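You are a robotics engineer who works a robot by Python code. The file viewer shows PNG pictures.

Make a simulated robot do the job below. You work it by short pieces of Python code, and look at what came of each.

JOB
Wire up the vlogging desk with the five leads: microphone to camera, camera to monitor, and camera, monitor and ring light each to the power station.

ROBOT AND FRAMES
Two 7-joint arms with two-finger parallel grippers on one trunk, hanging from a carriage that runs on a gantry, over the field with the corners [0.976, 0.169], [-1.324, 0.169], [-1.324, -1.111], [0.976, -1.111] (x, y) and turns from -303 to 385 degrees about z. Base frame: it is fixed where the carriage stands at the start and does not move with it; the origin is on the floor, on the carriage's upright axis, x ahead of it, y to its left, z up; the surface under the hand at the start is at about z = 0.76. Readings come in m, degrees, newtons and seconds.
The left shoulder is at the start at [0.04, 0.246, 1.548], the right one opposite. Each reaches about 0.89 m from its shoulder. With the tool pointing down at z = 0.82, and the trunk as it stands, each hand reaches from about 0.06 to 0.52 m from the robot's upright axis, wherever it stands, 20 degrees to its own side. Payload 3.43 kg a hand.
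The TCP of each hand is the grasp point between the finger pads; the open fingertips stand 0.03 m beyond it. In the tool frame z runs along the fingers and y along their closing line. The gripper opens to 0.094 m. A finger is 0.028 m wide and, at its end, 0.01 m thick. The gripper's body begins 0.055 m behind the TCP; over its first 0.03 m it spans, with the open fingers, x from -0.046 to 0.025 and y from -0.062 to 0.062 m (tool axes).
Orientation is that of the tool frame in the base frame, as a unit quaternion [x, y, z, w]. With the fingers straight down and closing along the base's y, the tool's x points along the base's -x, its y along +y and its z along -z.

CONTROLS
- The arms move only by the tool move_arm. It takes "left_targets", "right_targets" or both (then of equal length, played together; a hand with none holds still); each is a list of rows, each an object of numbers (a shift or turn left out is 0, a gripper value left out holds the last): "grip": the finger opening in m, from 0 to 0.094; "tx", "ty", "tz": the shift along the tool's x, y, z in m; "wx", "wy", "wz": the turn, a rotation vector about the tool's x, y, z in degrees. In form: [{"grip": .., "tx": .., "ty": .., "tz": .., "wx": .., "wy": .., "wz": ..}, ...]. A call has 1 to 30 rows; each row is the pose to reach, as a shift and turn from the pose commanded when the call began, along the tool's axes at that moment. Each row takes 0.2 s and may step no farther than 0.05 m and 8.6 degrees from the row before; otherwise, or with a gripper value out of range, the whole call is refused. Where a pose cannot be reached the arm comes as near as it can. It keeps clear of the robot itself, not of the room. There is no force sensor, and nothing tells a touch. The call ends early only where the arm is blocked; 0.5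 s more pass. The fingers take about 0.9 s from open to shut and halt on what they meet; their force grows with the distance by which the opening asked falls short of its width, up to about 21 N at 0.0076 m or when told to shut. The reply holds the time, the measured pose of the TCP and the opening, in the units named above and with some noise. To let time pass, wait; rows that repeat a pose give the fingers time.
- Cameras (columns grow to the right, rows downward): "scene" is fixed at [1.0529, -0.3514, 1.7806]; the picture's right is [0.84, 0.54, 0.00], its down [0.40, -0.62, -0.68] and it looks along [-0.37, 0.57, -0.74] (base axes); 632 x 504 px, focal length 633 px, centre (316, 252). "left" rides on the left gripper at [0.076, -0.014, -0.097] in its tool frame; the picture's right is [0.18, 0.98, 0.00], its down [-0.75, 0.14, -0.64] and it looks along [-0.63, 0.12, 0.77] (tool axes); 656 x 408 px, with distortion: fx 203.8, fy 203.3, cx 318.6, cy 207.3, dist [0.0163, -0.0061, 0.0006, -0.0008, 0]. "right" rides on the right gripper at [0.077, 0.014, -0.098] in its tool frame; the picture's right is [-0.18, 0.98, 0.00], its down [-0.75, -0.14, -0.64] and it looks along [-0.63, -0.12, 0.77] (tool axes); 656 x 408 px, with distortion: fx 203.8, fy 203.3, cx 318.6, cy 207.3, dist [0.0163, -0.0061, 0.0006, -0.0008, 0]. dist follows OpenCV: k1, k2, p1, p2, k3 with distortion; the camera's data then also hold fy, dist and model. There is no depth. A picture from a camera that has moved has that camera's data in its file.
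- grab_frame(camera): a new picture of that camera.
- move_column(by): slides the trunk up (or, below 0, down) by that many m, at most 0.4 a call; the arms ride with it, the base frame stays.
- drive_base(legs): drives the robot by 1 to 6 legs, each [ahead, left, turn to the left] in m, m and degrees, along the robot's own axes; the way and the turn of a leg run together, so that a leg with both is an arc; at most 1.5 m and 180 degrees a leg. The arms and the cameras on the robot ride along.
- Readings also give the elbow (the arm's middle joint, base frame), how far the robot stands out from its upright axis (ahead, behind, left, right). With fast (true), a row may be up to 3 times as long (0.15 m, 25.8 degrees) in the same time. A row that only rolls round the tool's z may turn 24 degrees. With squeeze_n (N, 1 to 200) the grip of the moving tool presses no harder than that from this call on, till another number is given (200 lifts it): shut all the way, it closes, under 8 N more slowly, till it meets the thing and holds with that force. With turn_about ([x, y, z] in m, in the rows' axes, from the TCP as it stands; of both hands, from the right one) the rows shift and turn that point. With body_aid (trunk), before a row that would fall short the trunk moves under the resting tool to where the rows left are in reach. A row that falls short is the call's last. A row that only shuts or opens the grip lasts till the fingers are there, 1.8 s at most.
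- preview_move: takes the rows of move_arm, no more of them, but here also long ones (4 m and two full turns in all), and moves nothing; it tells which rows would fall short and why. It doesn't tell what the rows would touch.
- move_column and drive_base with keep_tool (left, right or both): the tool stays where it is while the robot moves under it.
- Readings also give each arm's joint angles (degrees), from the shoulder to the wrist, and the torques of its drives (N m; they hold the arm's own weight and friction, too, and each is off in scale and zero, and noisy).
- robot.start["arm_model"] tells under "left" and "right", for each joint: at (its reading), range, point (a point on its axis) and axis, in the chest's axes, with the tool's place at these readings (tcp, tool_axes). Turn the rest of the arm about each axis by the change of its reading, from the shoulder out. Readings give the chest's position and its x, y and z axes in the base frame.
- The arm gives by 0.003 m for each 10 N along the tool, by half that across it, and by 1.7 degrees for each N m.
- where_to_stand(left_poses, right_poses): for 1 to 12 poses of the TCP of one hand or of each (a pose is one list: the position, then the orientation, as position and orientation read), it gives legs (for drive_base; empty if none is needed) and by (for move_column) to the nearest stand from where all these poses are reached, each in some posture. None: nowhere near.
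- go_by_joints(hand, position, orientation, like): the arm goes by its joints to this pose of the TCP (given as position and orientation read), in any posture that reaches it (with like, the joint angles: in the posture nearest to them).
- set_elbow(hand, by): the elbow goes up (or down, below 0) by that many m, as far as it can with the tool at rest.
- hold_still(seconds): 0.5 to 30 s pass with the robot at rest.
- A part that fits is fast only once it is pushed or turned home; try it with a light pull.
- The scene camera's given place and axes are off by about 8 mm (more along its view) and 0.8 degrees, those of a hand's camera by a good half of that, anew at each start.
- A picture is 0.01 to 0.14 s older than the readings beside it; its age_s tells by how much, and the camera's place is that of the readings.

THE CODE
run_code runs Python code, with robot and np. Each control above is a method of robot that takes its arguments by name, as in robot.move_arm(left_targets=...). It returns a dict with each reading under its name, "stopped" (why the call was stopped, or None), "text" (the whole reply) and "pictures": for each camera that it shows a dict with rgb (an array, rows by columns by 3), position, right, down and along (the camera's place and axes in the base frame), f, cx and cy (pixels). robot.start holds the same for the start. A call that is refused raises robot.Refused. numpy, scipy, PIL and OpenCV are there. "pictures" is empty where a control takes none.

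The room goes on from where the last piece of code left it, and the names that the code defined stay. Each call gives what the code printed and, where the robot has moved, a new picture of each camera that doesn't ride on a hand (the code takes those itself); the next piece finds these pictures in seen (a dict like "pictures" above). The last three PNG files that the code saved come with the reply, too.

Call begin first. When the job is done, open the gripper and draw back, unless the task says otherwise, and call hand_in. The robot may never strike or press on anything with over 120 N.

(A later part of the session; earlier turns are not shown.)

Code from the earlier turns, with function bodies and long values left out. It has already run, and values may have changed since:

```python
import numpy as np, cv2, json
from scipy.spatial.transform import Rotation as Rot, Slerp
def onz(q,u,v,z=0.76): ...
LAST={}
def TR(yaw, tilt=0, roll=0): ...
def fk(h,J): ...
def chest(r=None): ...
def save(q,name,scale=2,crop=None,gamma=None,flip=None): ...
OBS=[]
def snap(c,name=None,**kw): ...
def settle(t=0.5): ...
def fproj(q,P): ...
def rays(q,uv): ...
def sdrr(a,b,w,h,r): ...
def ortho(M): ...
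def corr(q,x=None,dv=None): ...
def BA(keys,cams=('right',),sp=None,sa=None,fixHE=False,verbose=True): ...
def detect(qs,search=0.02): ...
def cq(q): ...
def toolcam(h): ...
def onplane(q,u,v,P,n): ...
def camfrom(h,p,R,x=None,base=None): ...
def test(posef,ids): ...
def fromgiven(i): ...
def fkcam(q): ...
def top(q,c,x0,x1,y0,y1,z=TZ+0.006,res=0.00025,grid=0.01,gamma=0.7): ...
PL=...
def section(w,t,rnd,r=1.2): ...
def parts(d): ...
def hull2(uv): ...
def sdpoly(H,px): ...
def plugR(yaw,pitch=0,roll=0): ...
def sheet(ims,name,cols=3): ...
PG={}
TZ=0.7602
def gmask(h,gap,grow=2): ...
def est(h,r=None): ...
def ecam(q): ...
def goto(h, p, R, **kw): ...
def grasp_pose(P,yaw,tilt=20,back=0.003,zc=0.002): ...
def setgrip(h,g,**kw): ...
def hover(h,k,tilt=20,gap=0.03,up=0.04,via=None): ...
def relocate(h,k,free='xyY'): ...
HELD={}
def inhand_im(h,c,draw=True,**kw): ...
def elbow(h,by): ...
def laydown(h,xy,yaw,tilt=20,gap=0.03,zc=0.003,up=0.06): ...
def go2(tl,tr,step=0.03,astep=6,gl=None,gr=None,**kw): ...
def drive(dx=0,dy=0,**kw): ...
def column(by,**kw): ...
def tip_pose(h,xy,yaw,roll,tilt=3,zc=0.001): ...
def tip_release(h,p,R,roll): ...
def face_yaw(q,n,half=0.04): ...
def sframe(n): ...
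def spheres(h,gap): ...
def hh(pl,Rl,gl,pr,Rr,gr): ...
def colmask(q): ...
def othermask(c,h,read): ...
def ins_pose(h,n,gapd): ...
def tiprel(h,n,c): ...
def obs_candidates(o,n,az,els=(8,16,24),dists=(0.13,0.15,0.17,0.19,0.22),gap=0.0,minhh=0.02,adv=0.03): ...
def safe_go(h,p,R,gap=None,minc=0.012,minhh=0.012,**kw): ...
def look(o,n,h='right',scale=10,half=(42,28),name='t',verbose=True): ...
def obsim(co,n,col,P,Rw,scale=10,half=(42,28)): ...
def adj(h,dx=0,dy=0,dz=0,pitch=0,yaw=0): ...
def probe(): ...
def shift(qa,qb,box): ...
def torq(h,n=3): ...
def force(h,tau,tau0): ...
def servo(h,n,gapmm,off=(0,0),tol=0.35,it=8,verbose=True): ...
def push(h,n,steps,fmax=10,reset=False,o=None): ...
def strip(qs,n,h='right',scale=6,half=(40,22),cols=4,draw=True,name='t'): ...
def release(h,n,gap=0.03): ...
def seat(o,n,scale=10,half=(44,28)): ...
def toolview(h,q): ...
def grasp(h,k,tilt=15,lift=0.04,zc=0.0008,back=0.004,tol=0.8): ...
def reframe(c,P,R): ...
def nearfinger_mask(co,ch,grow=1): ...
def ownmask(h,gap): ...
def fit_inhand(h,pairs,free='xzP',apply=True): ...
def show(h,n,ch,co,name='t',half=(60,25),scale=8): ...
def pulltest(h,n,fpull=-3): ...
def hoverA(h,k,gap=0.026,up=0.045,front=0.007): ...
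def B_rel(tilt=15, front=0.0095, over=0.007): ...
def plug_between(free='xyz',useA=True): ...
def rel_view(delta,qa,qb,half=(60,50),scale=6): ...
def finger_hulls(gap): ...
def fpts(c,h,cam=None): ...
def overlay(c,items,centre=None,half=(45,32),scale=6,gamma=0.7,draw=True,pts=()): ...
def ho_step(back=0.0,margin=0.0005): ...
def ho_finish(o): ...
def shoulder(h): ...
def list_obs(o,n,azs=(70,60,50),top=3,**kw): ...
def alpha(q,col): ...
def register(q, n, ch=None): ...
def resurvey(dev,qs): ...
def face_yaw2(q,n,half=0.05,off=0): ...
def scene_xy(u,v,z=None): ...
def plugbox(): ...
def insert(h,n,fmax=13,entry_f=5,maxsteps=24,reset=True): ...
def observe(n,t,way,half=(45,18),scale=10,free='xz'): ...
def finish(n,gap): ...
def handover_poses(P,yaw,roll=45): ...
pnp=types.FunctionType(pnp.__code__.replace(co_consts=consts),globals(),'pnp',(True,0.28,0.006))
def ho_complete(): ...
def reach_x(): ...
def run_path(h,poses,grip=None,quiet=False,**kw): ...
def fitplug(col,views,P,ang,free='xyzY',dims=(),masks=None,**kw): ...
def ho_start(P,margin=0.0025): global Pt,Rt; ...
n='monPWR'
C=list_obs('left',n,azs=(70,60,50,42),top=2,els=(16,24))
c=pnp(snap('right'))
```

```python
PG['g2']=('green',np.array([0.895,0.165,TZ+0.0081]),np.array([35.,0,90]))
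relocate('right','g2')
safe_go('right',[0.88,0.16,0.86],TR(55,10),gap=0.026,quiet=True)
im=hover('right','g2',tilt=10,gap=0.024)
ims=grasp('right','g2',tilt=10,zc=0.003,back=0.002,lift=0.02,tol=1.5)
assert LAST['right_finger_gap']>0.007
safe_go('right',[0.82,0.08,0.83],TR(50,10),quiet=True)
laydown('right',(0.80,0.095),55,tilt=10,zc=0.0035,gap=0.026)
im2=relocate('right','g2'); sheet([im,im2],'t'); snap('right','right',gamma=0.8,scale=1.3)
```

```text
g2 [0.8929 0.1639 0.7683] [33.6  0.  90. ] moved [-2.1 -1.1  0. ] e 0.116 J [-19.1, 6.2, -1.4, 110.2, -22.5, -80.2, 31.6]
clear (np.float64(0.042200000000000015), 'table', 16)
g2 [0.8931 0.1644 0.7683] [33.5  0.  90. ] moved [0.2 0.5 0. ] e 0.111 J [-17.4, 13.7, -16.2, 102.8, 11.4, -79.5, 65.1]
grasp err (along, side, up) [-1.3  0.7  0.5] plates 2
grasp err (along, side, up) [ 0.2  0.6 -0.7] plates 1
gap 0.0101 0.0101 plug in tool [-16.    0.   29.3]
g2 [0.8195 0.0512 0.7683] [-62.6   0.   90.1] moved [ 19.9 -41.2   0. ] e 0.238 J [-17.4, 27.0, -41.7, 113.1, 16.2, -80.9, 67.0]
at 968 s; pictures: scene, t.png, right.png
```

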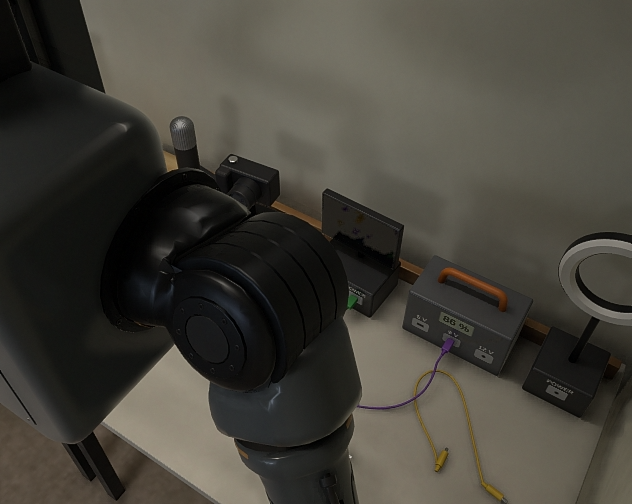

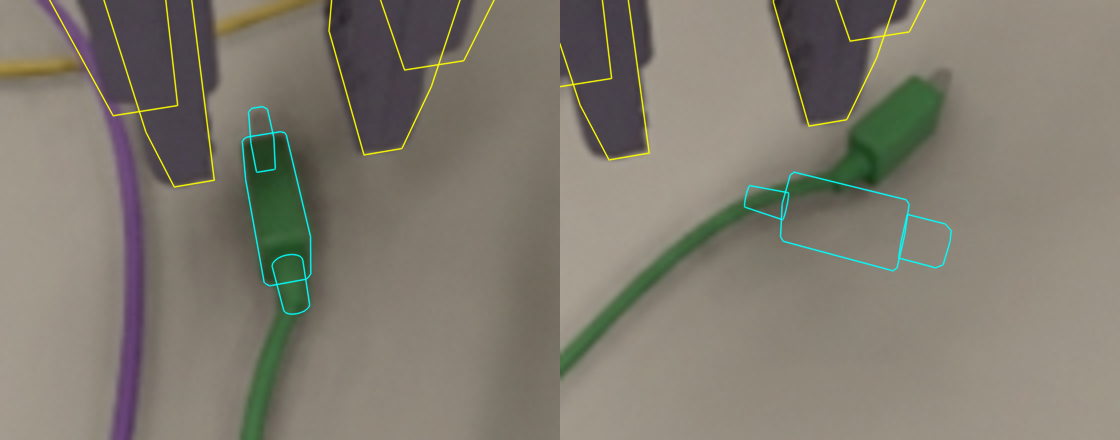

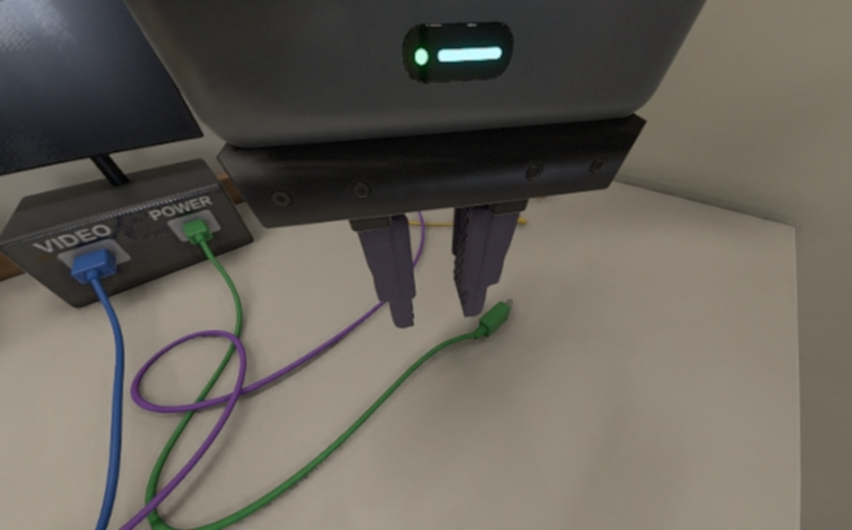

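```python
c=ecam(OBS[-1]); f=onz(c,655.5-506/1.3,407.5-308/1.3,TZ+0.008); b=onz(c,655.5-484/1.3,407.5-327/1.3,TZ+0.008); print(f,b)
PG['g2']=('green',np.array([f[0],f[1],TZ+0.0081]),np.array([np.degrees(np.arctan2(*(f-b)[1::-1])),0,90]))
im=relocate('right','g2')
safe_go('right',[0.93,0.18,0.92],TR(90,25),gap=0.03); elbow('right',-0.06)
assert LAST['stands out'][3]<0.40
drive(0.11,-0.02)
safe_go('left',[0.78,0.09,0.88],TR(50,10),gap=0.024)
im2=hoverA('left','g2',gap=0.024); sheet([im,im2],'t')
```

```text
[0.8593 0.0703 0.7682] [0.8313 0.072  0.7682]
g2 [0.8579 0.0699 0.7683] [-1.8  0.  90. ] moved [-1.4 -0.3  0. ] e 0.117 J [-17.4, 27.0, -41.7, 113.1, 16.2, -80.9, 67.0]
right at [0.9285 0.1799 0.9232] err mm [-1.5 -0.1  3.2] ang 0.32 gap 0.0298 J [-25.0, 18.2, 7.1, 117.7, -39.0, -62.1, 45.0]
right elbow [0.9048, -0.2488, 1.1077] [-24.7, 4.5, 14.1, 117.9, -34.8, -65.6, 26.4] [0.382, 0.14, 0.513, 0.393] None
drive None [0.74, -0.1981, 90.4] [0.635  0.1216 0.9494] [1.0454 0.1611 0.9214] [0.382, 0.14, 0.513, 0.393]
left at [0.781  0.0892 0.8796] err mm [ 1.  -0.8 -0.4] ang 0.5 gap 0.0242 J [1.1, 8.5, -49.4, 98.5, -34.1, -81.7, 44.5]
g2 [0.858  0.0687 0.7683] [-2.6  0.  90. ] moved [ 0.1 -1.2  0. ] e 0.11 J [14.6, -6.6, -58.9, 70.1, -53.4, -78.6, 19.9]
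at 981 s; pictures: scene, t.png
```

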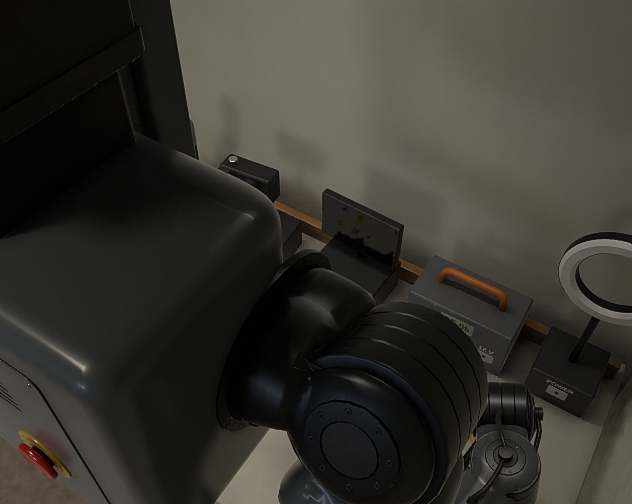

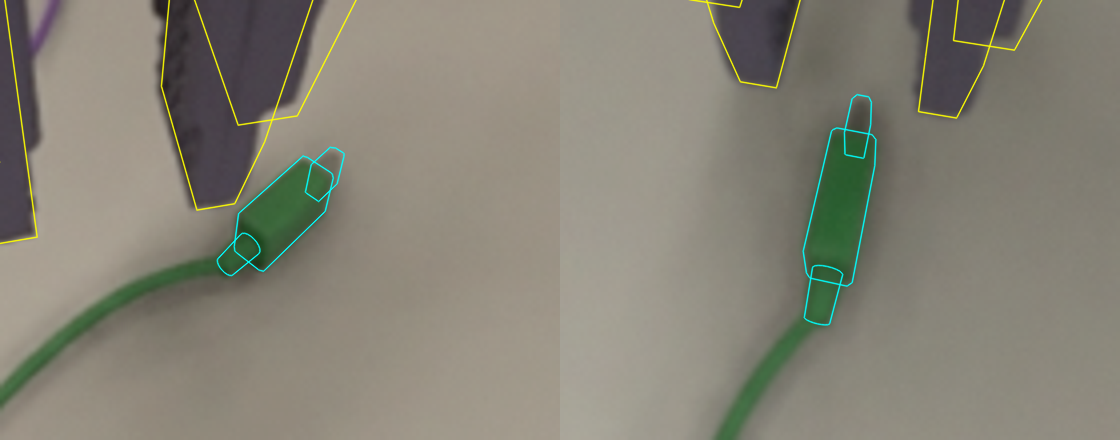

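```python
ims=grasp('left','g2',tilt=0,zc=0.002,back=0.007-0.028,lift=0.04,tol=1.2); sheet(ims,'u')
assert LAST['left_finger_gap']>0.007
safe_go('left',[0.84,0.14,0.88],TR(60,0),quiet=True)
drive(-0.10,0.0)
safe_go('left',[0.70,0.17,0.88],TR(90,0,-10))
DELTA=np.array([-0.3,-1.3,-0.3])
o=ho_start([0.70,0.185,0.86]); sheet(o[4],'t')
```

```text
grasp err (along, side, up) [ 1.5  0.7 -1.8] plates 1
grasp err (along, side, up) [-1.3  0.1  0.2] plates 1
grasp err (along, side, up) [-0.   0.1  0. ] plates 1
gap 0.0101 0.0101 plug in tool [ 7.1  0.  23.9]
drive None [0.6434, -0.2006, 90.4] [0.7381 0.1392 0.8794] [0.9425 0.1614 0.9229] [0.383, 0.14, 0.312, 0.394]
left at [0.6997 0.1705 0.8821] err mm [-0.3  0.5  2.1] ang 0.12 gap 0.01 J [1.7, -8.9, -29.6, 84.7, -23.1, -85.4, 52.6]
left at [0.6844 0.191  0.8786] err mm [ 1.3 -1.1  1.7] ang 0.09 gap 0.01 J [8.4, 2.1, -18.9, 74.7, -66.8, -37.7, 82.1]
1.1064
right at [0.7351 0.1396 0.8941] err mm [ 0.2 -0.5 -0.8] ang 0.14 gap 0.0298 J [-19.0, 15.6, -7.0, 104.0, -52.8, -27.7, 73.6]
1.0424
plug rel. to seat [  8.3  -0.1 -12.5]
at 1007 s; pictures: scene, u.png, t.png
```

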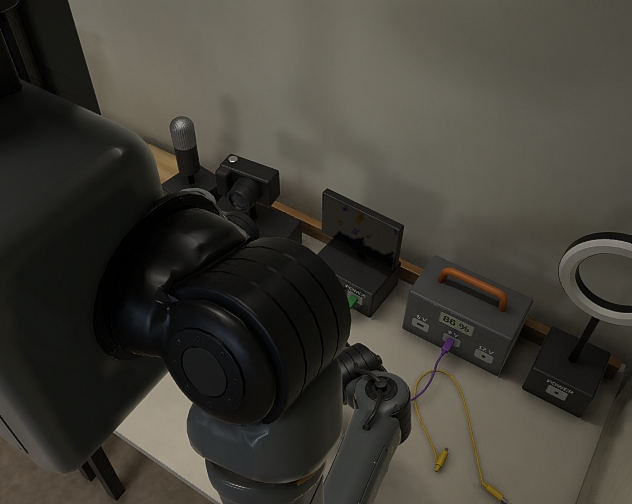

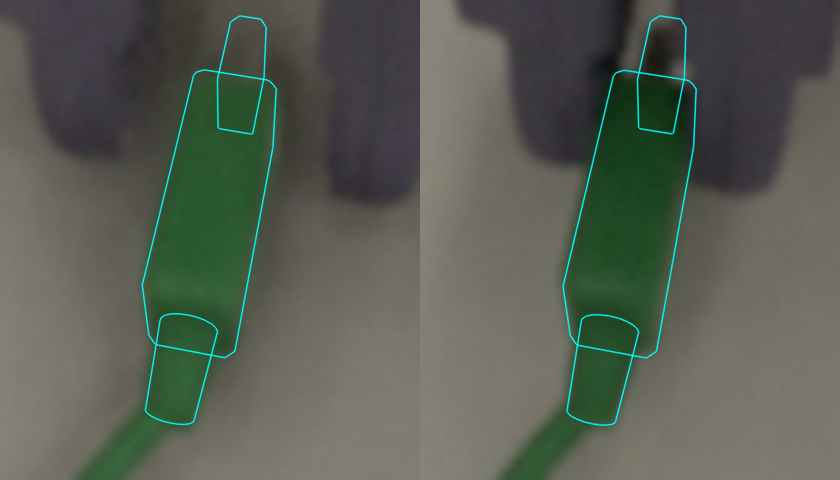

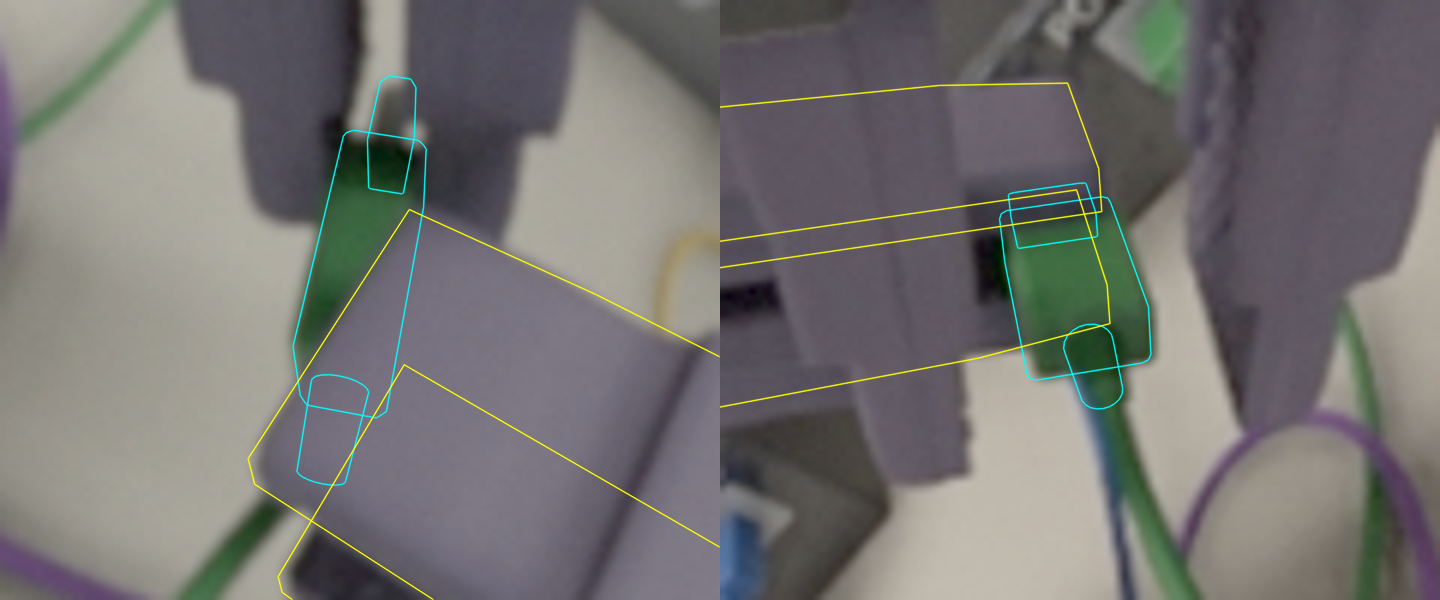

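```python
ho_complete()
safe_go('left',[0.52,0.14,0.94],TR(70,30),gap=0.0)
print(LAST.keys() if hasattr(LAST,'keys') else None)
print(HELD)
snap('scene','s')
```

```text
plug rel. to seat [ 0.4  0.6 -0.9]
right gap 0.0161
right gap 0.0161
left at [0.5199 0.1395 0.9415] err mm [-0.1 -0.5  1.5] ang 0.16 gap 0.0001 J [-0.8, 42.0, -51.4, 122.7, -7.7, -64.1, 51.7]
dict_keys(['stopped', 'text', 'time', 'left_position', 'left_orientation', 'left_finger_gap', 'left_joint angles', 'left_joint torques', 'left_elbow', 'right_position', 'right_orientation', 'right_finger_gap', 'right_joint angles', 'right_joint torques', 'right_elbow', "left joints allow a turn about the tool's z of", 'trunk travel left (down, up)', 'robot x, y, heading', 'stands out', 'chest position', 'chest axes', 'pictures'])
{'right': {'k': 'g2', 'col': 'green', 'P': array([-0.0254,  0.    ,  0.0277]), 'R': Rotation.from_matrix(array([[-0.9397,  0.    , -0.342 ],
                            [ 0.    ,  1.    ,  0.    ],
                            [ 0.342 ,  0.    , -0.9397]]))}}
at 1016 s; pictures: scene, u.png, s.png
```

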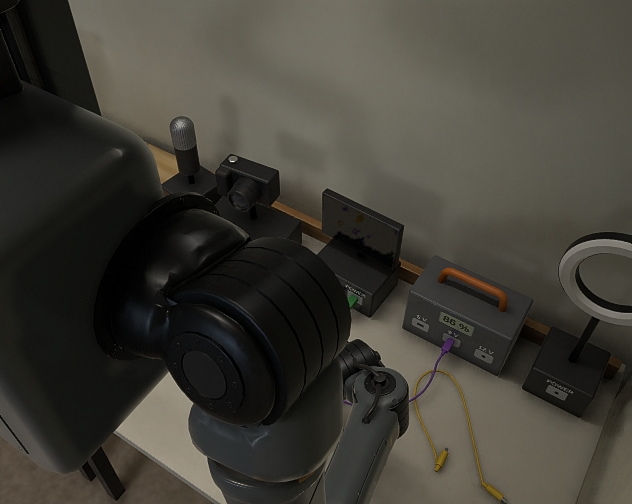

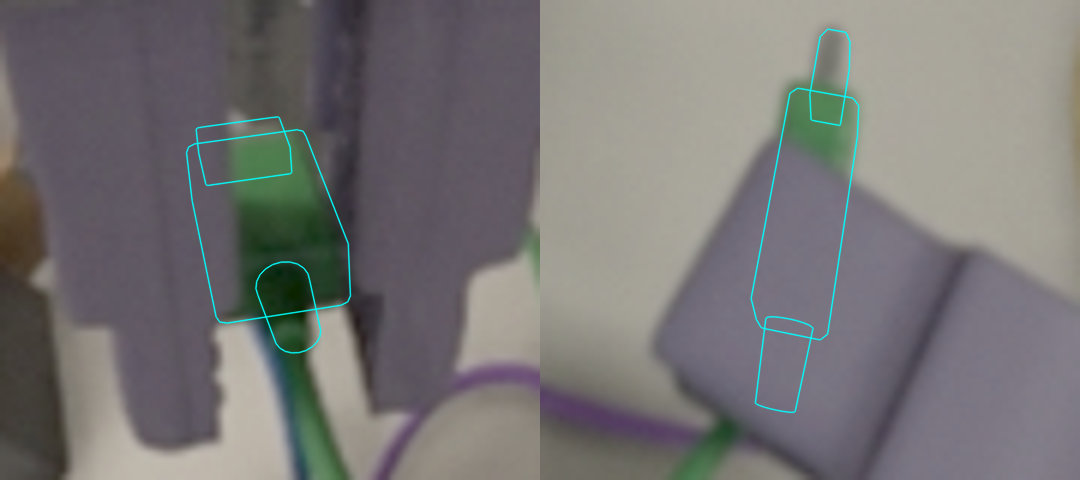

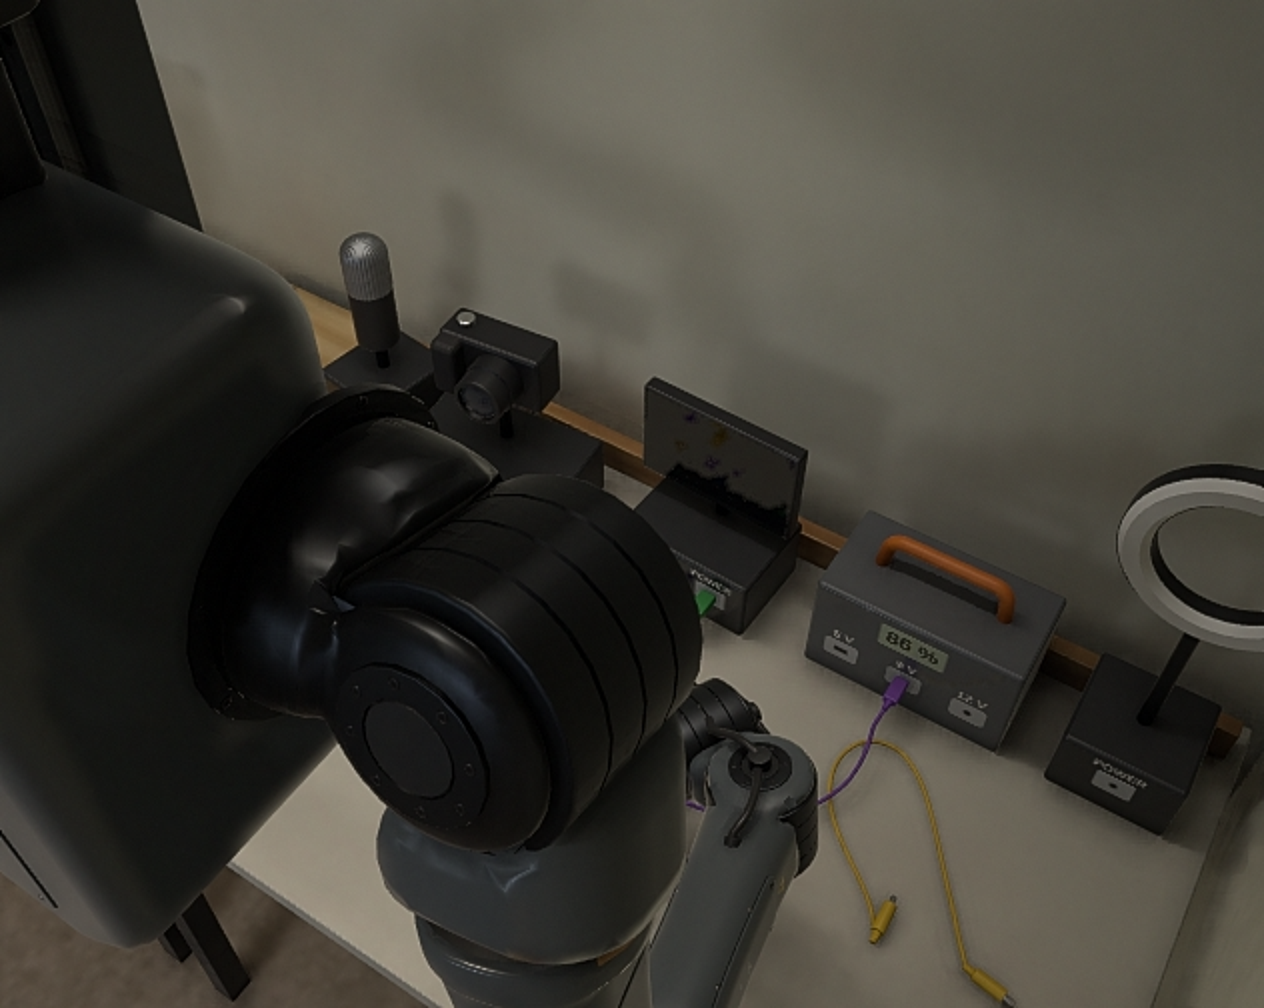

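```python
safe_go('right',[0.76,0.2,0.88],TR(90,20))
n='5V'; p,R=ins_pose('right',n,0.012)
safe_go('right',p-sframe(n).apply([0.025,0,-0.008]),R)
goto('right',p,R,step=0.015); settle()
print(reach_x())
C=list_obs('left',n,azs=(70,60,50,42),top=2,els=(16,24))
snap('right','r')
```

```text
right at [0.7603 0.1992 0.8793] err mm [ 0.3 -0.8 -0.7] ang 0.28 gap 0.0161 J [-0.1, 23.0, -38.4, 103.1, -14.8, -72.7, 57.8]
right at [0.8474 0.2695 0.8287] err mm [ 1.  -2.9  1.4] ang 0.21 gap 0.0161 J [4.2, 21.7, -26.3, 85.6, -23.2, -59.2, 52.0]
right at [0.8465 0.3001 0.8189] err mm [ 1.5 -0.2  0.6] ang 0.03 gap 0.0161 J [9.1, 19.6, -27.4, 78.1, -21.8, -57.3, 50.2]
1.0674
0 az 70 [  1.484  24.      0.26  -29.95   60.      0.03    0.031] [0.7476 0.21   0.9263] 0.64
1 az 70 [  1.165  24.      0.26  -29.95   50.      0.043   0.025] [0.7486 0.2094 0.9025] 0.64
2 az 60 [  1.112  16.      0.26  -19.95   50.      0.062   0.021] [0.7632 0.1883 0.8684] 0.63
3 az 60 [ 1.096 24.     0.26  40.05  60.     0.025  0.029] [0.7352 0.3258 0.9263] 0.59
4 az 50 [ 1.209 16.     0.26  70.05  60.     0.025  0.062] [0.6878 0.318  0.8922] 0.59
5 az 50 [ 1.096 24.     0.26  50.05  60.     0.041  0.022] [0.7405 0.3068 0.9263] 0.58
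6 az 42 [ 1.215 24.     0.23  78.05  50.     0.02   0.021] [0.7202 0.327  0.8903] 0.61
7 az 42 [ 1.209 16.     0.26  78.05  60.     0.033  0.049] [0.6934 0.2963 0.8922] 0.59
at 1024 s; pictures: scene, r.png
```

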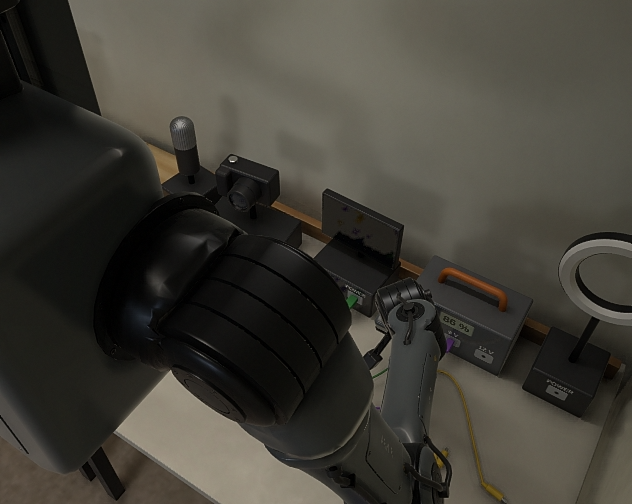

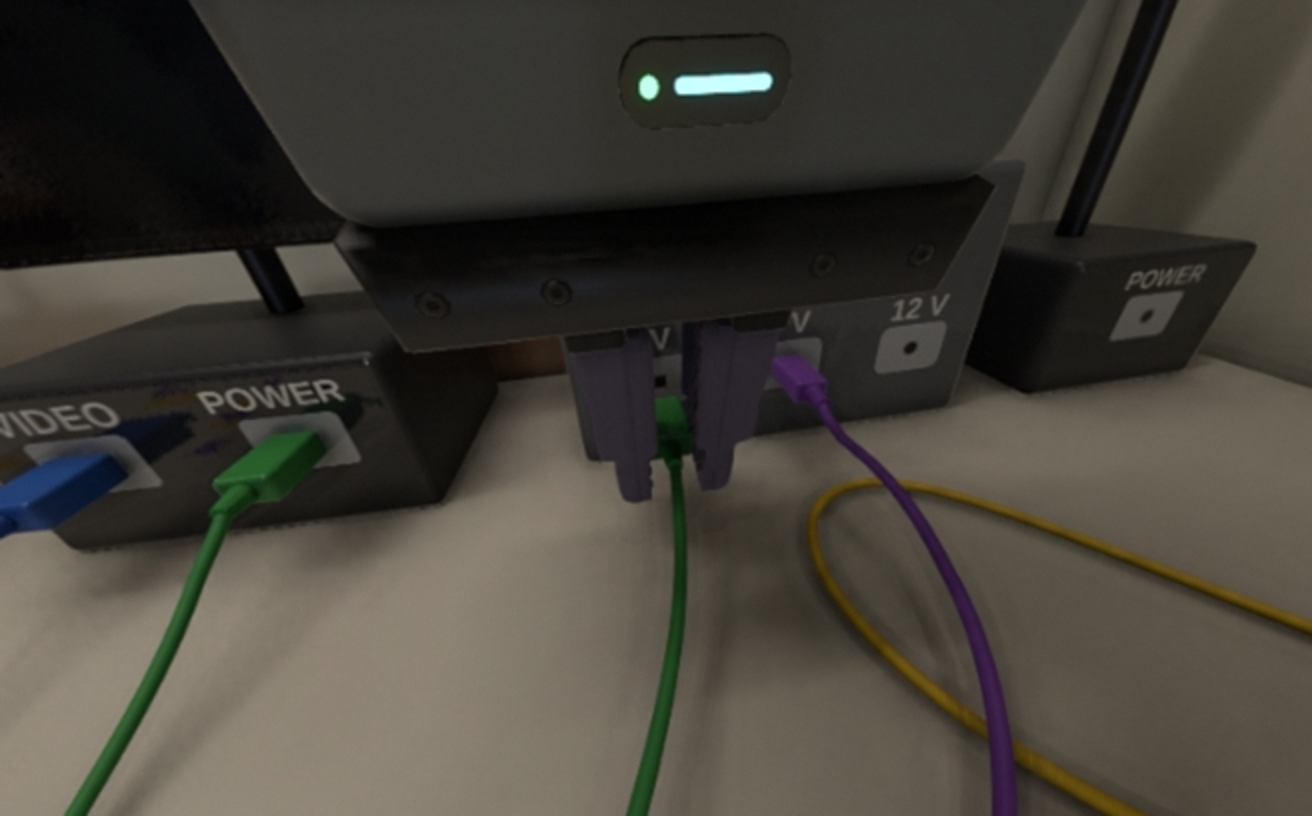

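```python
import inspect
t=C[0]
way=(t[7]-t[8].apply([0,0,0.07])+[0,0,0.01],t[8])
print(way[0])
ch,co=observe(n,t,way)
print(LAST['left_joint angles'])
```

```text
[0.695  0.2403 0.9713]
left at [0.7472 0.2116 0.9269] err mm [-0.4  1.6  0.6] ang 0.34 gap 0.0001 J [50.5, 0.5, -77.5, 39.6, -66.1, 27.9, -3.1]
right pnp {'monPWR': np.float64(0.4), '12V': np.float64(1.0), 'ringPWR': np.float64(1.0)} shift [ 0.44 -0.2  -0.02] [0.01 0.05 0.04] sd [0.09 0.11 0.13] res 0.09
register shift mm [ 0.6  -0.48  0.87] rms/con 0.13 vis 1.0
(array([-10.7243,  -1.049 ,  -1.1797]), array([-0.2656, -0.0183, -0.1632]))
in-hand change mm [ 0.29  0.   -0.67] deg [0. 0. 0.] e 0.138
(array([-10.4389,  -1.0523,  -1.8494]), array([-0.2656, -0.0183, -0.1632]))
[50.4, 0.6, -77.4, 39.7, -66.1, 27.8, -3.0]
at 1029 s; pictures: scene, t.png
```

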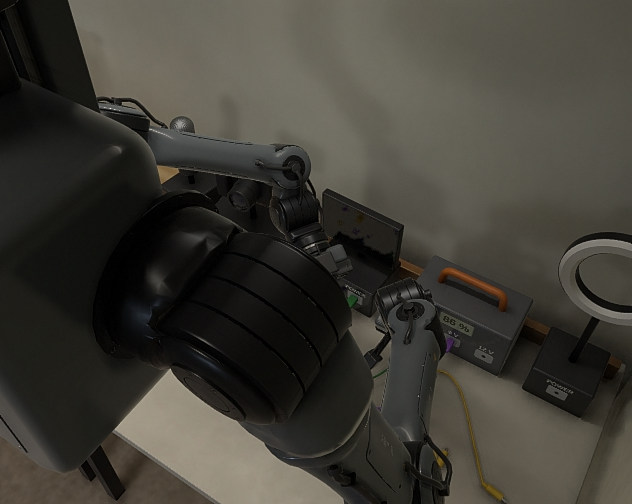

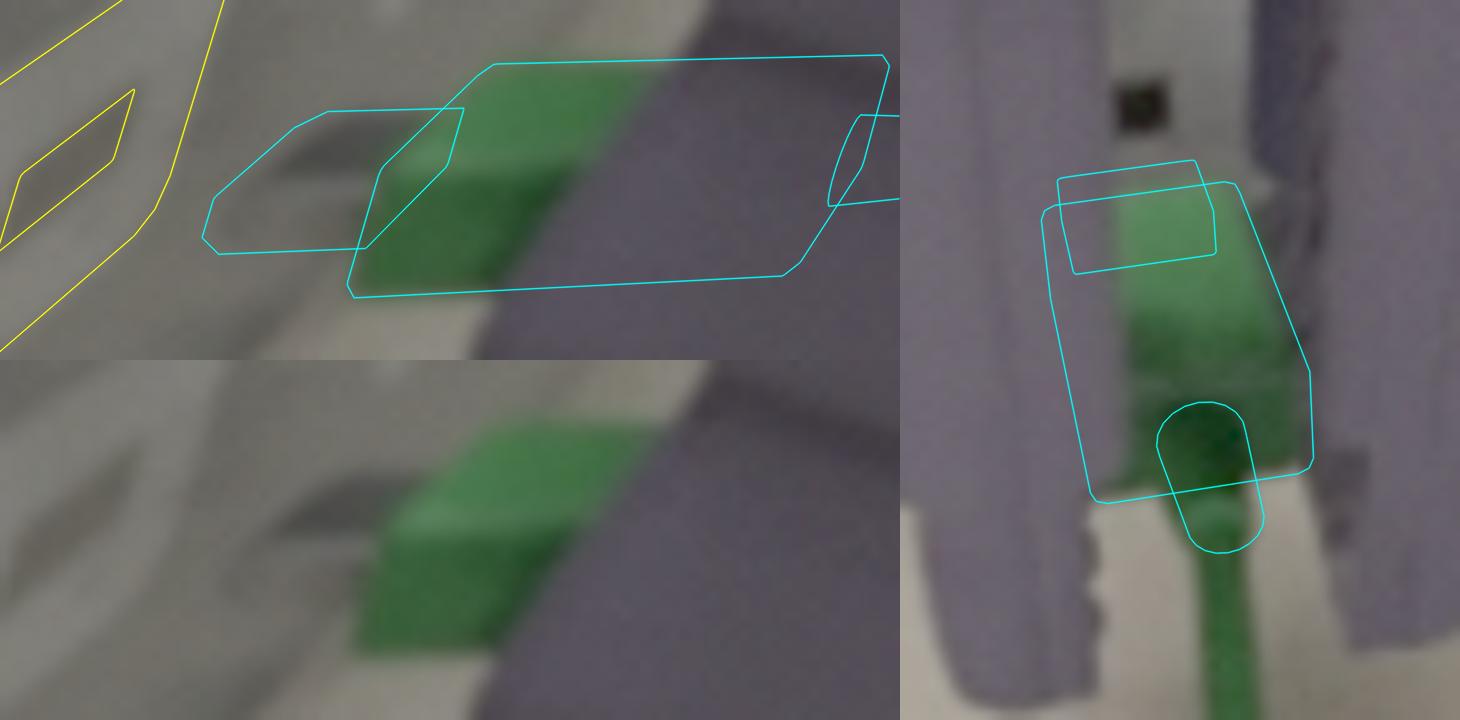

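```python
adj('right',dy=0.2)
ok=finish(n,0.031); print(ok)
```

```text
start [-1.74 -0.09 -0.4 ]
cmd [-0.5 -0.1 -0.4] cam [-1.8 -0.2 -0.4] F [-0.2 -0.   0.1] 3
cmd [ 0.7 -0.1 -0.4] cam [-0.4 -0.4 -0.5] F [-0.3 -0.1  0.4] 3
cmd [ 1.9 -0.1 -0.4] cam [0.4 0.2 0.4] F [-0. -0. -0.] 3
cmd [ 3.1 -0.1 -0.4] cam [ 1.3  0.1 -0.2] F [ 0.7 -0.2  1.2] 4
cmd [ 4.3 -0.1 -0.6] cam [ 2.6 -0.  -0.2] F [ 2.2  0.8 -0.3] 4
cmd [ 5.8 -0.1 -0.6] cam [ 3.2  0.  -0.2] F [ 3.5  0.7 -0.9] 4
cmd [ 7.3 -0.1 -0.6] cam [ 3.8 -0.1 -0.3] F [ 5.6  1.4 -2.1] 3
cmd [ 8.8 -0.3 -0.3] cam [ 5.3 -0.3 -0.3] F [ 7.   0.2 -3.1] 3
cmd [10.3 -0.3  0.2] cam [ 5.5 -0.3 -0.3] F [ 8.5  0.9 -4.1] 3
cmd [11.8 -0.3  0.8] cam [ 6.  -0.3 -0.3] F [ 9.5  0.4 -3. ] 3
cmd [13.3 -0.3  1.3] cam [ 8.3 -0.3 -0.3] F [ 8.1  0.2 -0.6] 3
cmd [14.8 -0.3  1.3] cam [ 9.1 -0.4 -0.3] F [8.  0.6 0.3] 3
cmd [16.3 -0.3  1.3] cam [10.3 -0.3 -0.3] F [8.3 0.8 0.1] 3
cmd [17.8 -0.3  1.3] cam [10.3 -0.3 -0.3] F [11.   1.5 -1.3] 3
home at 10.3 of 10
pull cmd [14.8 -0.5  0.6] cam [10.3 -0.3 -0.3] F [ 7.8  0.9 -0.9]
pull cmd [11.8 -0.6 -0.2] cam [10.4 -0.3 -0.2] F [-0.2  0.3  3. ]
pull cmd [10.7 -0.6 -0.9] cam [10.3 -0.4 -0.2] F [-0.1 -0.1  0.7]
pull cmd [ 9.6 -0.6 -1.3] cam [10.3 -0.4 -0.2] F [-2.2  0.4 -1.7]
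pull cmd [ 8.6 -0.7 -1.4] cam [10.3 -0.4 -0.3] F [-3.3  1.2 -0.9]
held True
left pnp {'9V': np.float64(0.33), '12V': np.float64(0.84)} shift [ 0.7  -1.06  0.43] [-0.01 -0.02 -0.02] sd [0.95 0.56 0.58] res 0.13
right pnp {'monPWR': np.float64(0.31), '12V': np.float64(1.0), 'ringPWR': np.float64(1.0)} shift [ 0.9  -1.17 -0.65] [-0.02  0.03 -0.04] sd [0.13 0.18 0.18] res 0.05
True
at 1068 s; pictures: scene, t.png
```

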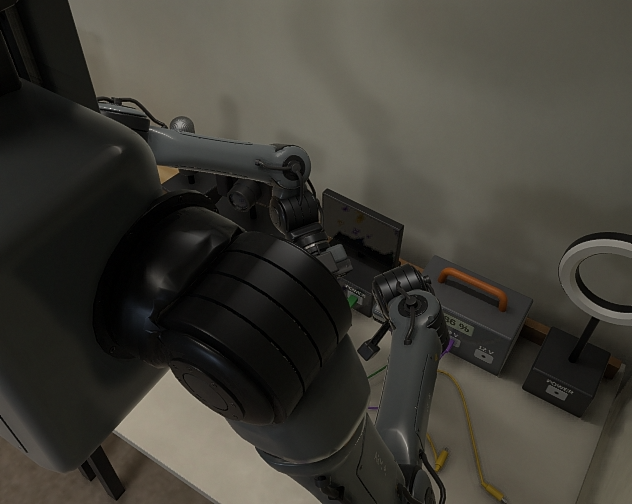

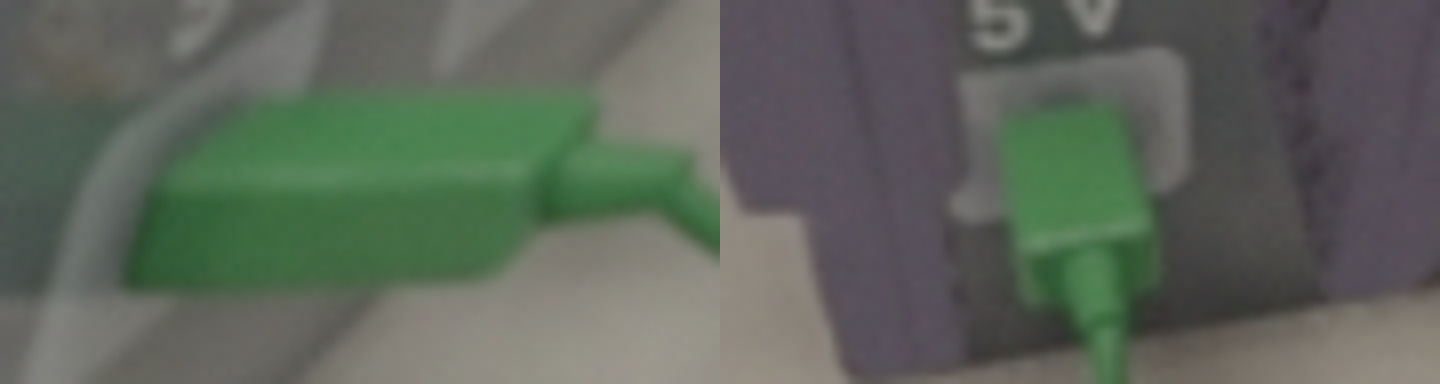

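```python
safe_go('left',*way,quiet=True)
safe_go('left',[0.56,0.12,0.96],TR(70,30))
safe_go('right',[0.88,0.2,0.90],TR(90,15))
print(reach_x(),LAST['right_elbow'],LAST['stands out'])
safe_go('right',[0.99,0.17,0.87],TR(90,10)); settle()
print(reach_x(),LAST['right_elbow'],LAST['stands out'])
q=snap('right','r'); c=ecam(q)
save(top(q,c,0.86,1.2,0.06,0.36,res=0.00033),'t',1)
```

```text
left at [0.5592 0.119  0.9603] err mm [-0.8 -1.   0.3] ang 0.13 gap 0.0001 J [8.7, 41.0, -66.7, 125.3, 2.6, -71.2, 52.1]
right at [0.8797 0.1992 0.8993] err mm [-0.3 -0.8 -0.7] ang 0.41 gap 0.0308 J [-9.6, 13.0, -1.3, 106.2, -50.4, -75.6, 56.0]
1.0253999999999999 [0.9634, -0.1789, 1.0942] [0.424, 0.094, 0.523, 0.382]
right at [0.9921 0.1697 0.8697] err mm [ 2.1 -0.3 -0.3] ang 0.25 gap 0.0308 J [-10.3, 13.0, 17.4, 98.2, -65.8, -70.4, 52.5]
1.1164 [0.9698, -0.1881, 1.096] [0.401, 0.094, 0.524, 0.473]
at 1077 s; pictures: scene, r.png, t.png
```

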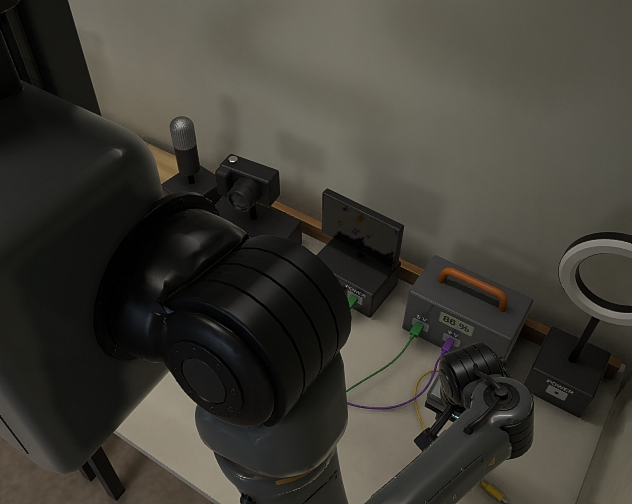

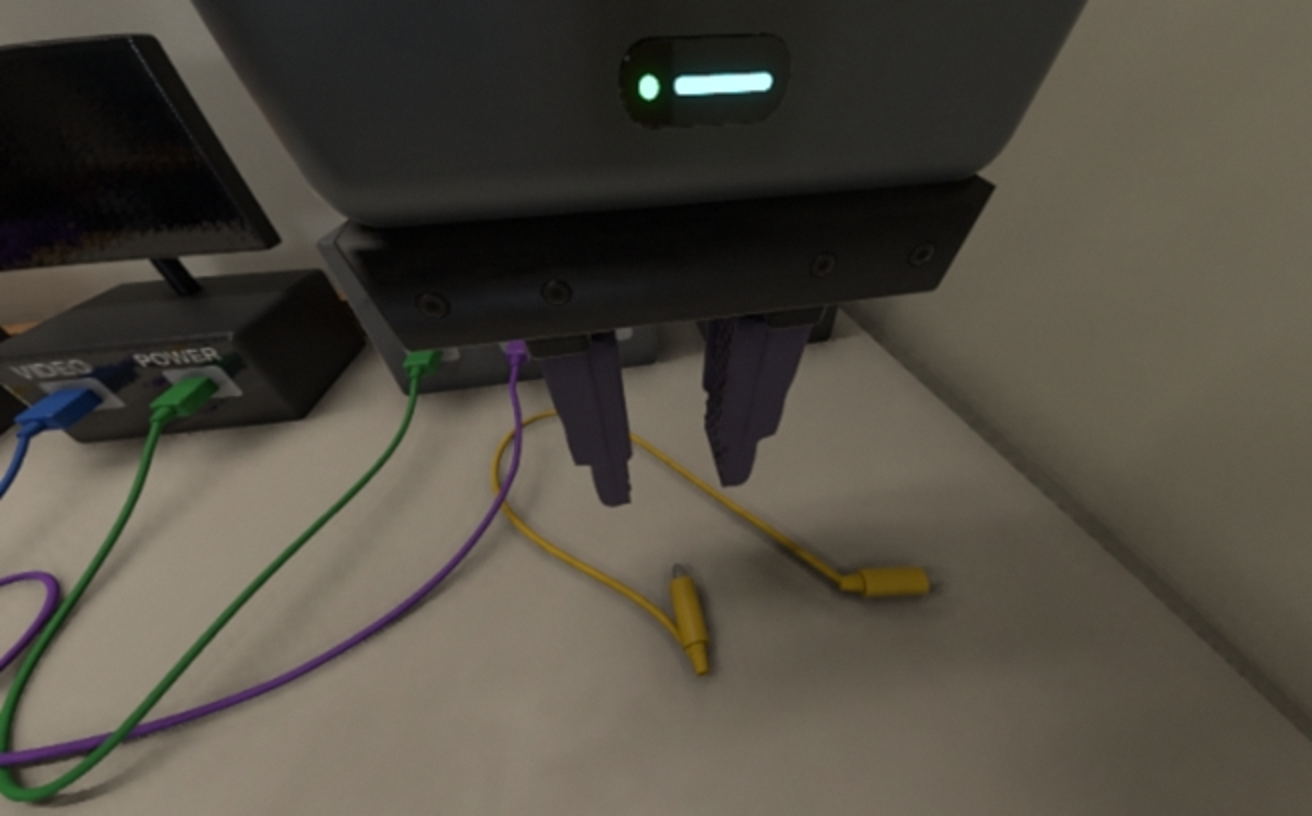

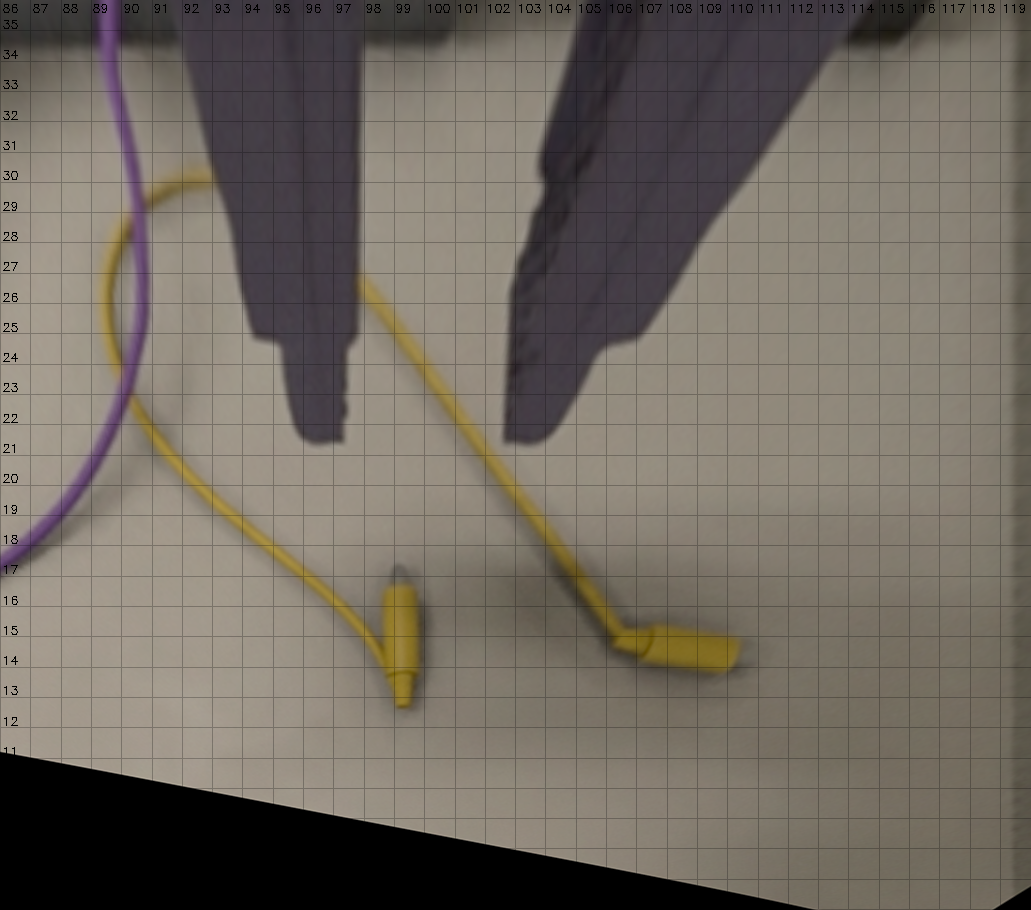

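```python
import json
print(robot.start['arm_model']['right'])
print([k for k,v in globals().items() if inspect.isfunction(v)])
print(LAST['text'])
```

```text
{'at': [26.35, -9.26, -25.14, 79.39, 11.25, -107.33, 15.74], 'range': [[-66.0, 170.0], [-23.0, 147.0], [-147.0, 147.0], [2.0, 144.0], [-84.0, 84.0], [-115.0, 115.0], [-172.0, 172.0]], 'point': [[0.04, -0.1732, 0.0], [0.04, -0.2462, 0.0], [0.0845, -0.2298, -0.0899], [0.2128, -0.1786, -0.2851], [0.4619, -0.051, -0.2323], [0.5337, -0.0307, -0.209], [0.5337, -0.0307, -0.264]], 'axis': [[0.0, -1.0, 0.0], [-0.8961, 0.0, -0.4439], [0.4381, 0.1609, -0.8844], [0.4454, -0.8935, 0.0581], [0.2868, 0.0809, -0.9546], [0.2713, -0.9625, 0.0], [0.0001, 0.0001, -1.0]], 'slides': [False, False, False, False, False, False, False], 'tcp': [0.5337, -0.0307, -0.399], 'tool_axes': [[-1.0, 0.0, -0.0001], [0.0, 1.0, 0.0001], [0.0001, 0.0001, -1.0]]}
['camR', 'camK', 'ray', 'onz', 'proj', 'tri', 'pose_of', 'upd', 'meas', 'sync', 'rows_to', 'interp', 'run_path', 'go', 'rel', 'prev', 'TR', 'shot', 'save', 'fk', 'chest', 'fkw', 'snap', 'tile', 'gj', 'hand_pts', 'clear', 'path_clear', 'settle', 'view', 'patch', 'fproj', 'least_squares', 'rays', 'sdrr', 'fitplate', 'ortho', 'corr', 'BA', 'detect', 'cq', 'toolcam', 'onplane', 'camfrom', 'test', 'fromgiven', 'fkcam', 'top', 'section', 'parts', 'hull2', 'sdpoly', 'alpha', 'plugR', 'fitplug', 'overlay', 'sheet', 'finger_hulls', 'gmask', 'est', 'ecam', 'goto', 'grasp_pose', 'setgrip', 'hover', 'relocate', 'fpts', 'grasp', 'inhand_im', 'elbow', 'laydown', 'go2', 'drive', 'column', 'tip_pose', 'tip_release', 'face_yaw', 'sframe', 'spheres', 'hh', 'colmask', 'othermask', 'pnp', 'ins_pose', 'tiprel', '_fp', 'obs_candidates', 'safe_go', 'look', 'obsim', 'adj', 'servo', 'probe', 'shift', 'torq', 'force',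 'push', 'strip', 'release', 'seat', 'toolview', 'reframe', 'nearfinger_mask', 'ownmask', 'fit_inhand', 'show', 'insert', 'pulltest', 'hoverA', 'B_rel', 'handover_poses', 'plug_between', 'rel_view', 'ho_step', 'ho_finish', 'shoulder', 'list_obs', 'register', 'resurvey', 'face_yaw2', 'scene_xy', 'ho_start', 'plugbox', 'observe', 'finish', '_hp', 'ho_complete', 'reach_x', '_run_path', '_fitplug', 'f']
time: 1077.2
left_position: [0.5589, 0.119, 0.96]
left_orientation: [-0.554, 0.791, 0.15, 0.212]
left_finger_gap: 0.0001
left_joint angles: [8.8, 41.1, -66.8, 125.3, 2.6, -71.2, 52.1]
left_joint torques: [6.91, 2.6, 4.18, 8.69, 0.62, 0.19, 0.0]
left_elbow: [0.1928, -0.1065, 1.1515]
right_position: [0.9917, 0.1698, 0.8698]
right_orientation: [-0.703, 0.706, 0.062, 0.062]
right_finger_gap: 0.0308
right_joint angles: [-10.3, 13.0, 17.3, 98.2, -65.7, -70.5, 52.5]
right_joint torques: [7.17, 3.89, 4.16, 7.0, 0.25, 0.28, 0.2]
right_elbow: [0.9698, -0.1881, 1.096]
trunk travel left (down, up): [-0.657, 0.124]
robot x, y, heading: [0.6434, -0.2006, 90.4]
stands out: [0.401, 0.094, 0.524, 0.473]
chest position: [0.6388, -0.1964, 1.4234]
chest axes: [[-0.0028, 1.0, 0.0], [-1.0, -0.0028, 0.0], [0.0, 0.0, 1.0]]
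at 1077 s; pictures: none, as the robot has not moved
```

```python
def joints_w(h,J,cpos=None,Rc=None):
    M=robot.start['arm_model'][h]; Rr=np.eye(3); t=np.zeros(3); P=[];A=[]
    for i in range(7):
        p=Rr@np.array(M['point'][i])+t; a=Rr@np.array(M['axis'][i]); P.append(p); A.append(a)
        Ri=Rot.from_rotvec(a/np.linalg.norm(a)*np.radians(J[i]-M['at'][i])).as_matrix()
        Rr=Ri@Rr; t=Ri@(t-p)+p
    P.append(Rr@np.array(M['tcp'])+t); Rt=Rr@np.array(M['tool_axes']).T
    c0,R0=chest()
    if cpos is None: cpos=c0
    if Rc is None: Rc=R0
    return Rc.apply(np.array(P))+cpos,Rc.apply(np.array(A)),Rc*Rot.from_matrix(Rt)
P,A,Rt=joints_w('right',LAST['right_joint angles']); print(np.round(P,3)); print(np.round(A,2)); print(Rt.as_quat())
```

```text
[[ 0.812 -0.156  1.423]
 [ 0.885 -0.156  1.423]
 [ 0.908 -0.173  1.326]
 [ 0.97  -0.185  1.095]
 [ 1.05   0.088  1.074]
 [ 0.992  0.137  1.057]
 [ 0.992  0.147  1.003]
 [ 0.992  0.17   0.87 ]]
[[ 1.    0.    0.  ]
 [ 0.   -0.98  0.18]
 [ 0.23 -0.17 -0.96]
 [ 0.93 -0.25  0.26]
 [ 0.26 -0.04 -0.96]
 [ 0.61  0.78  0.14]
 [ 0.    0.18 -0.98]]
[-0.7026  0.7062  0.0623  0.0622]
at 1077 s; pictures: none, as the robot has not moved
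```

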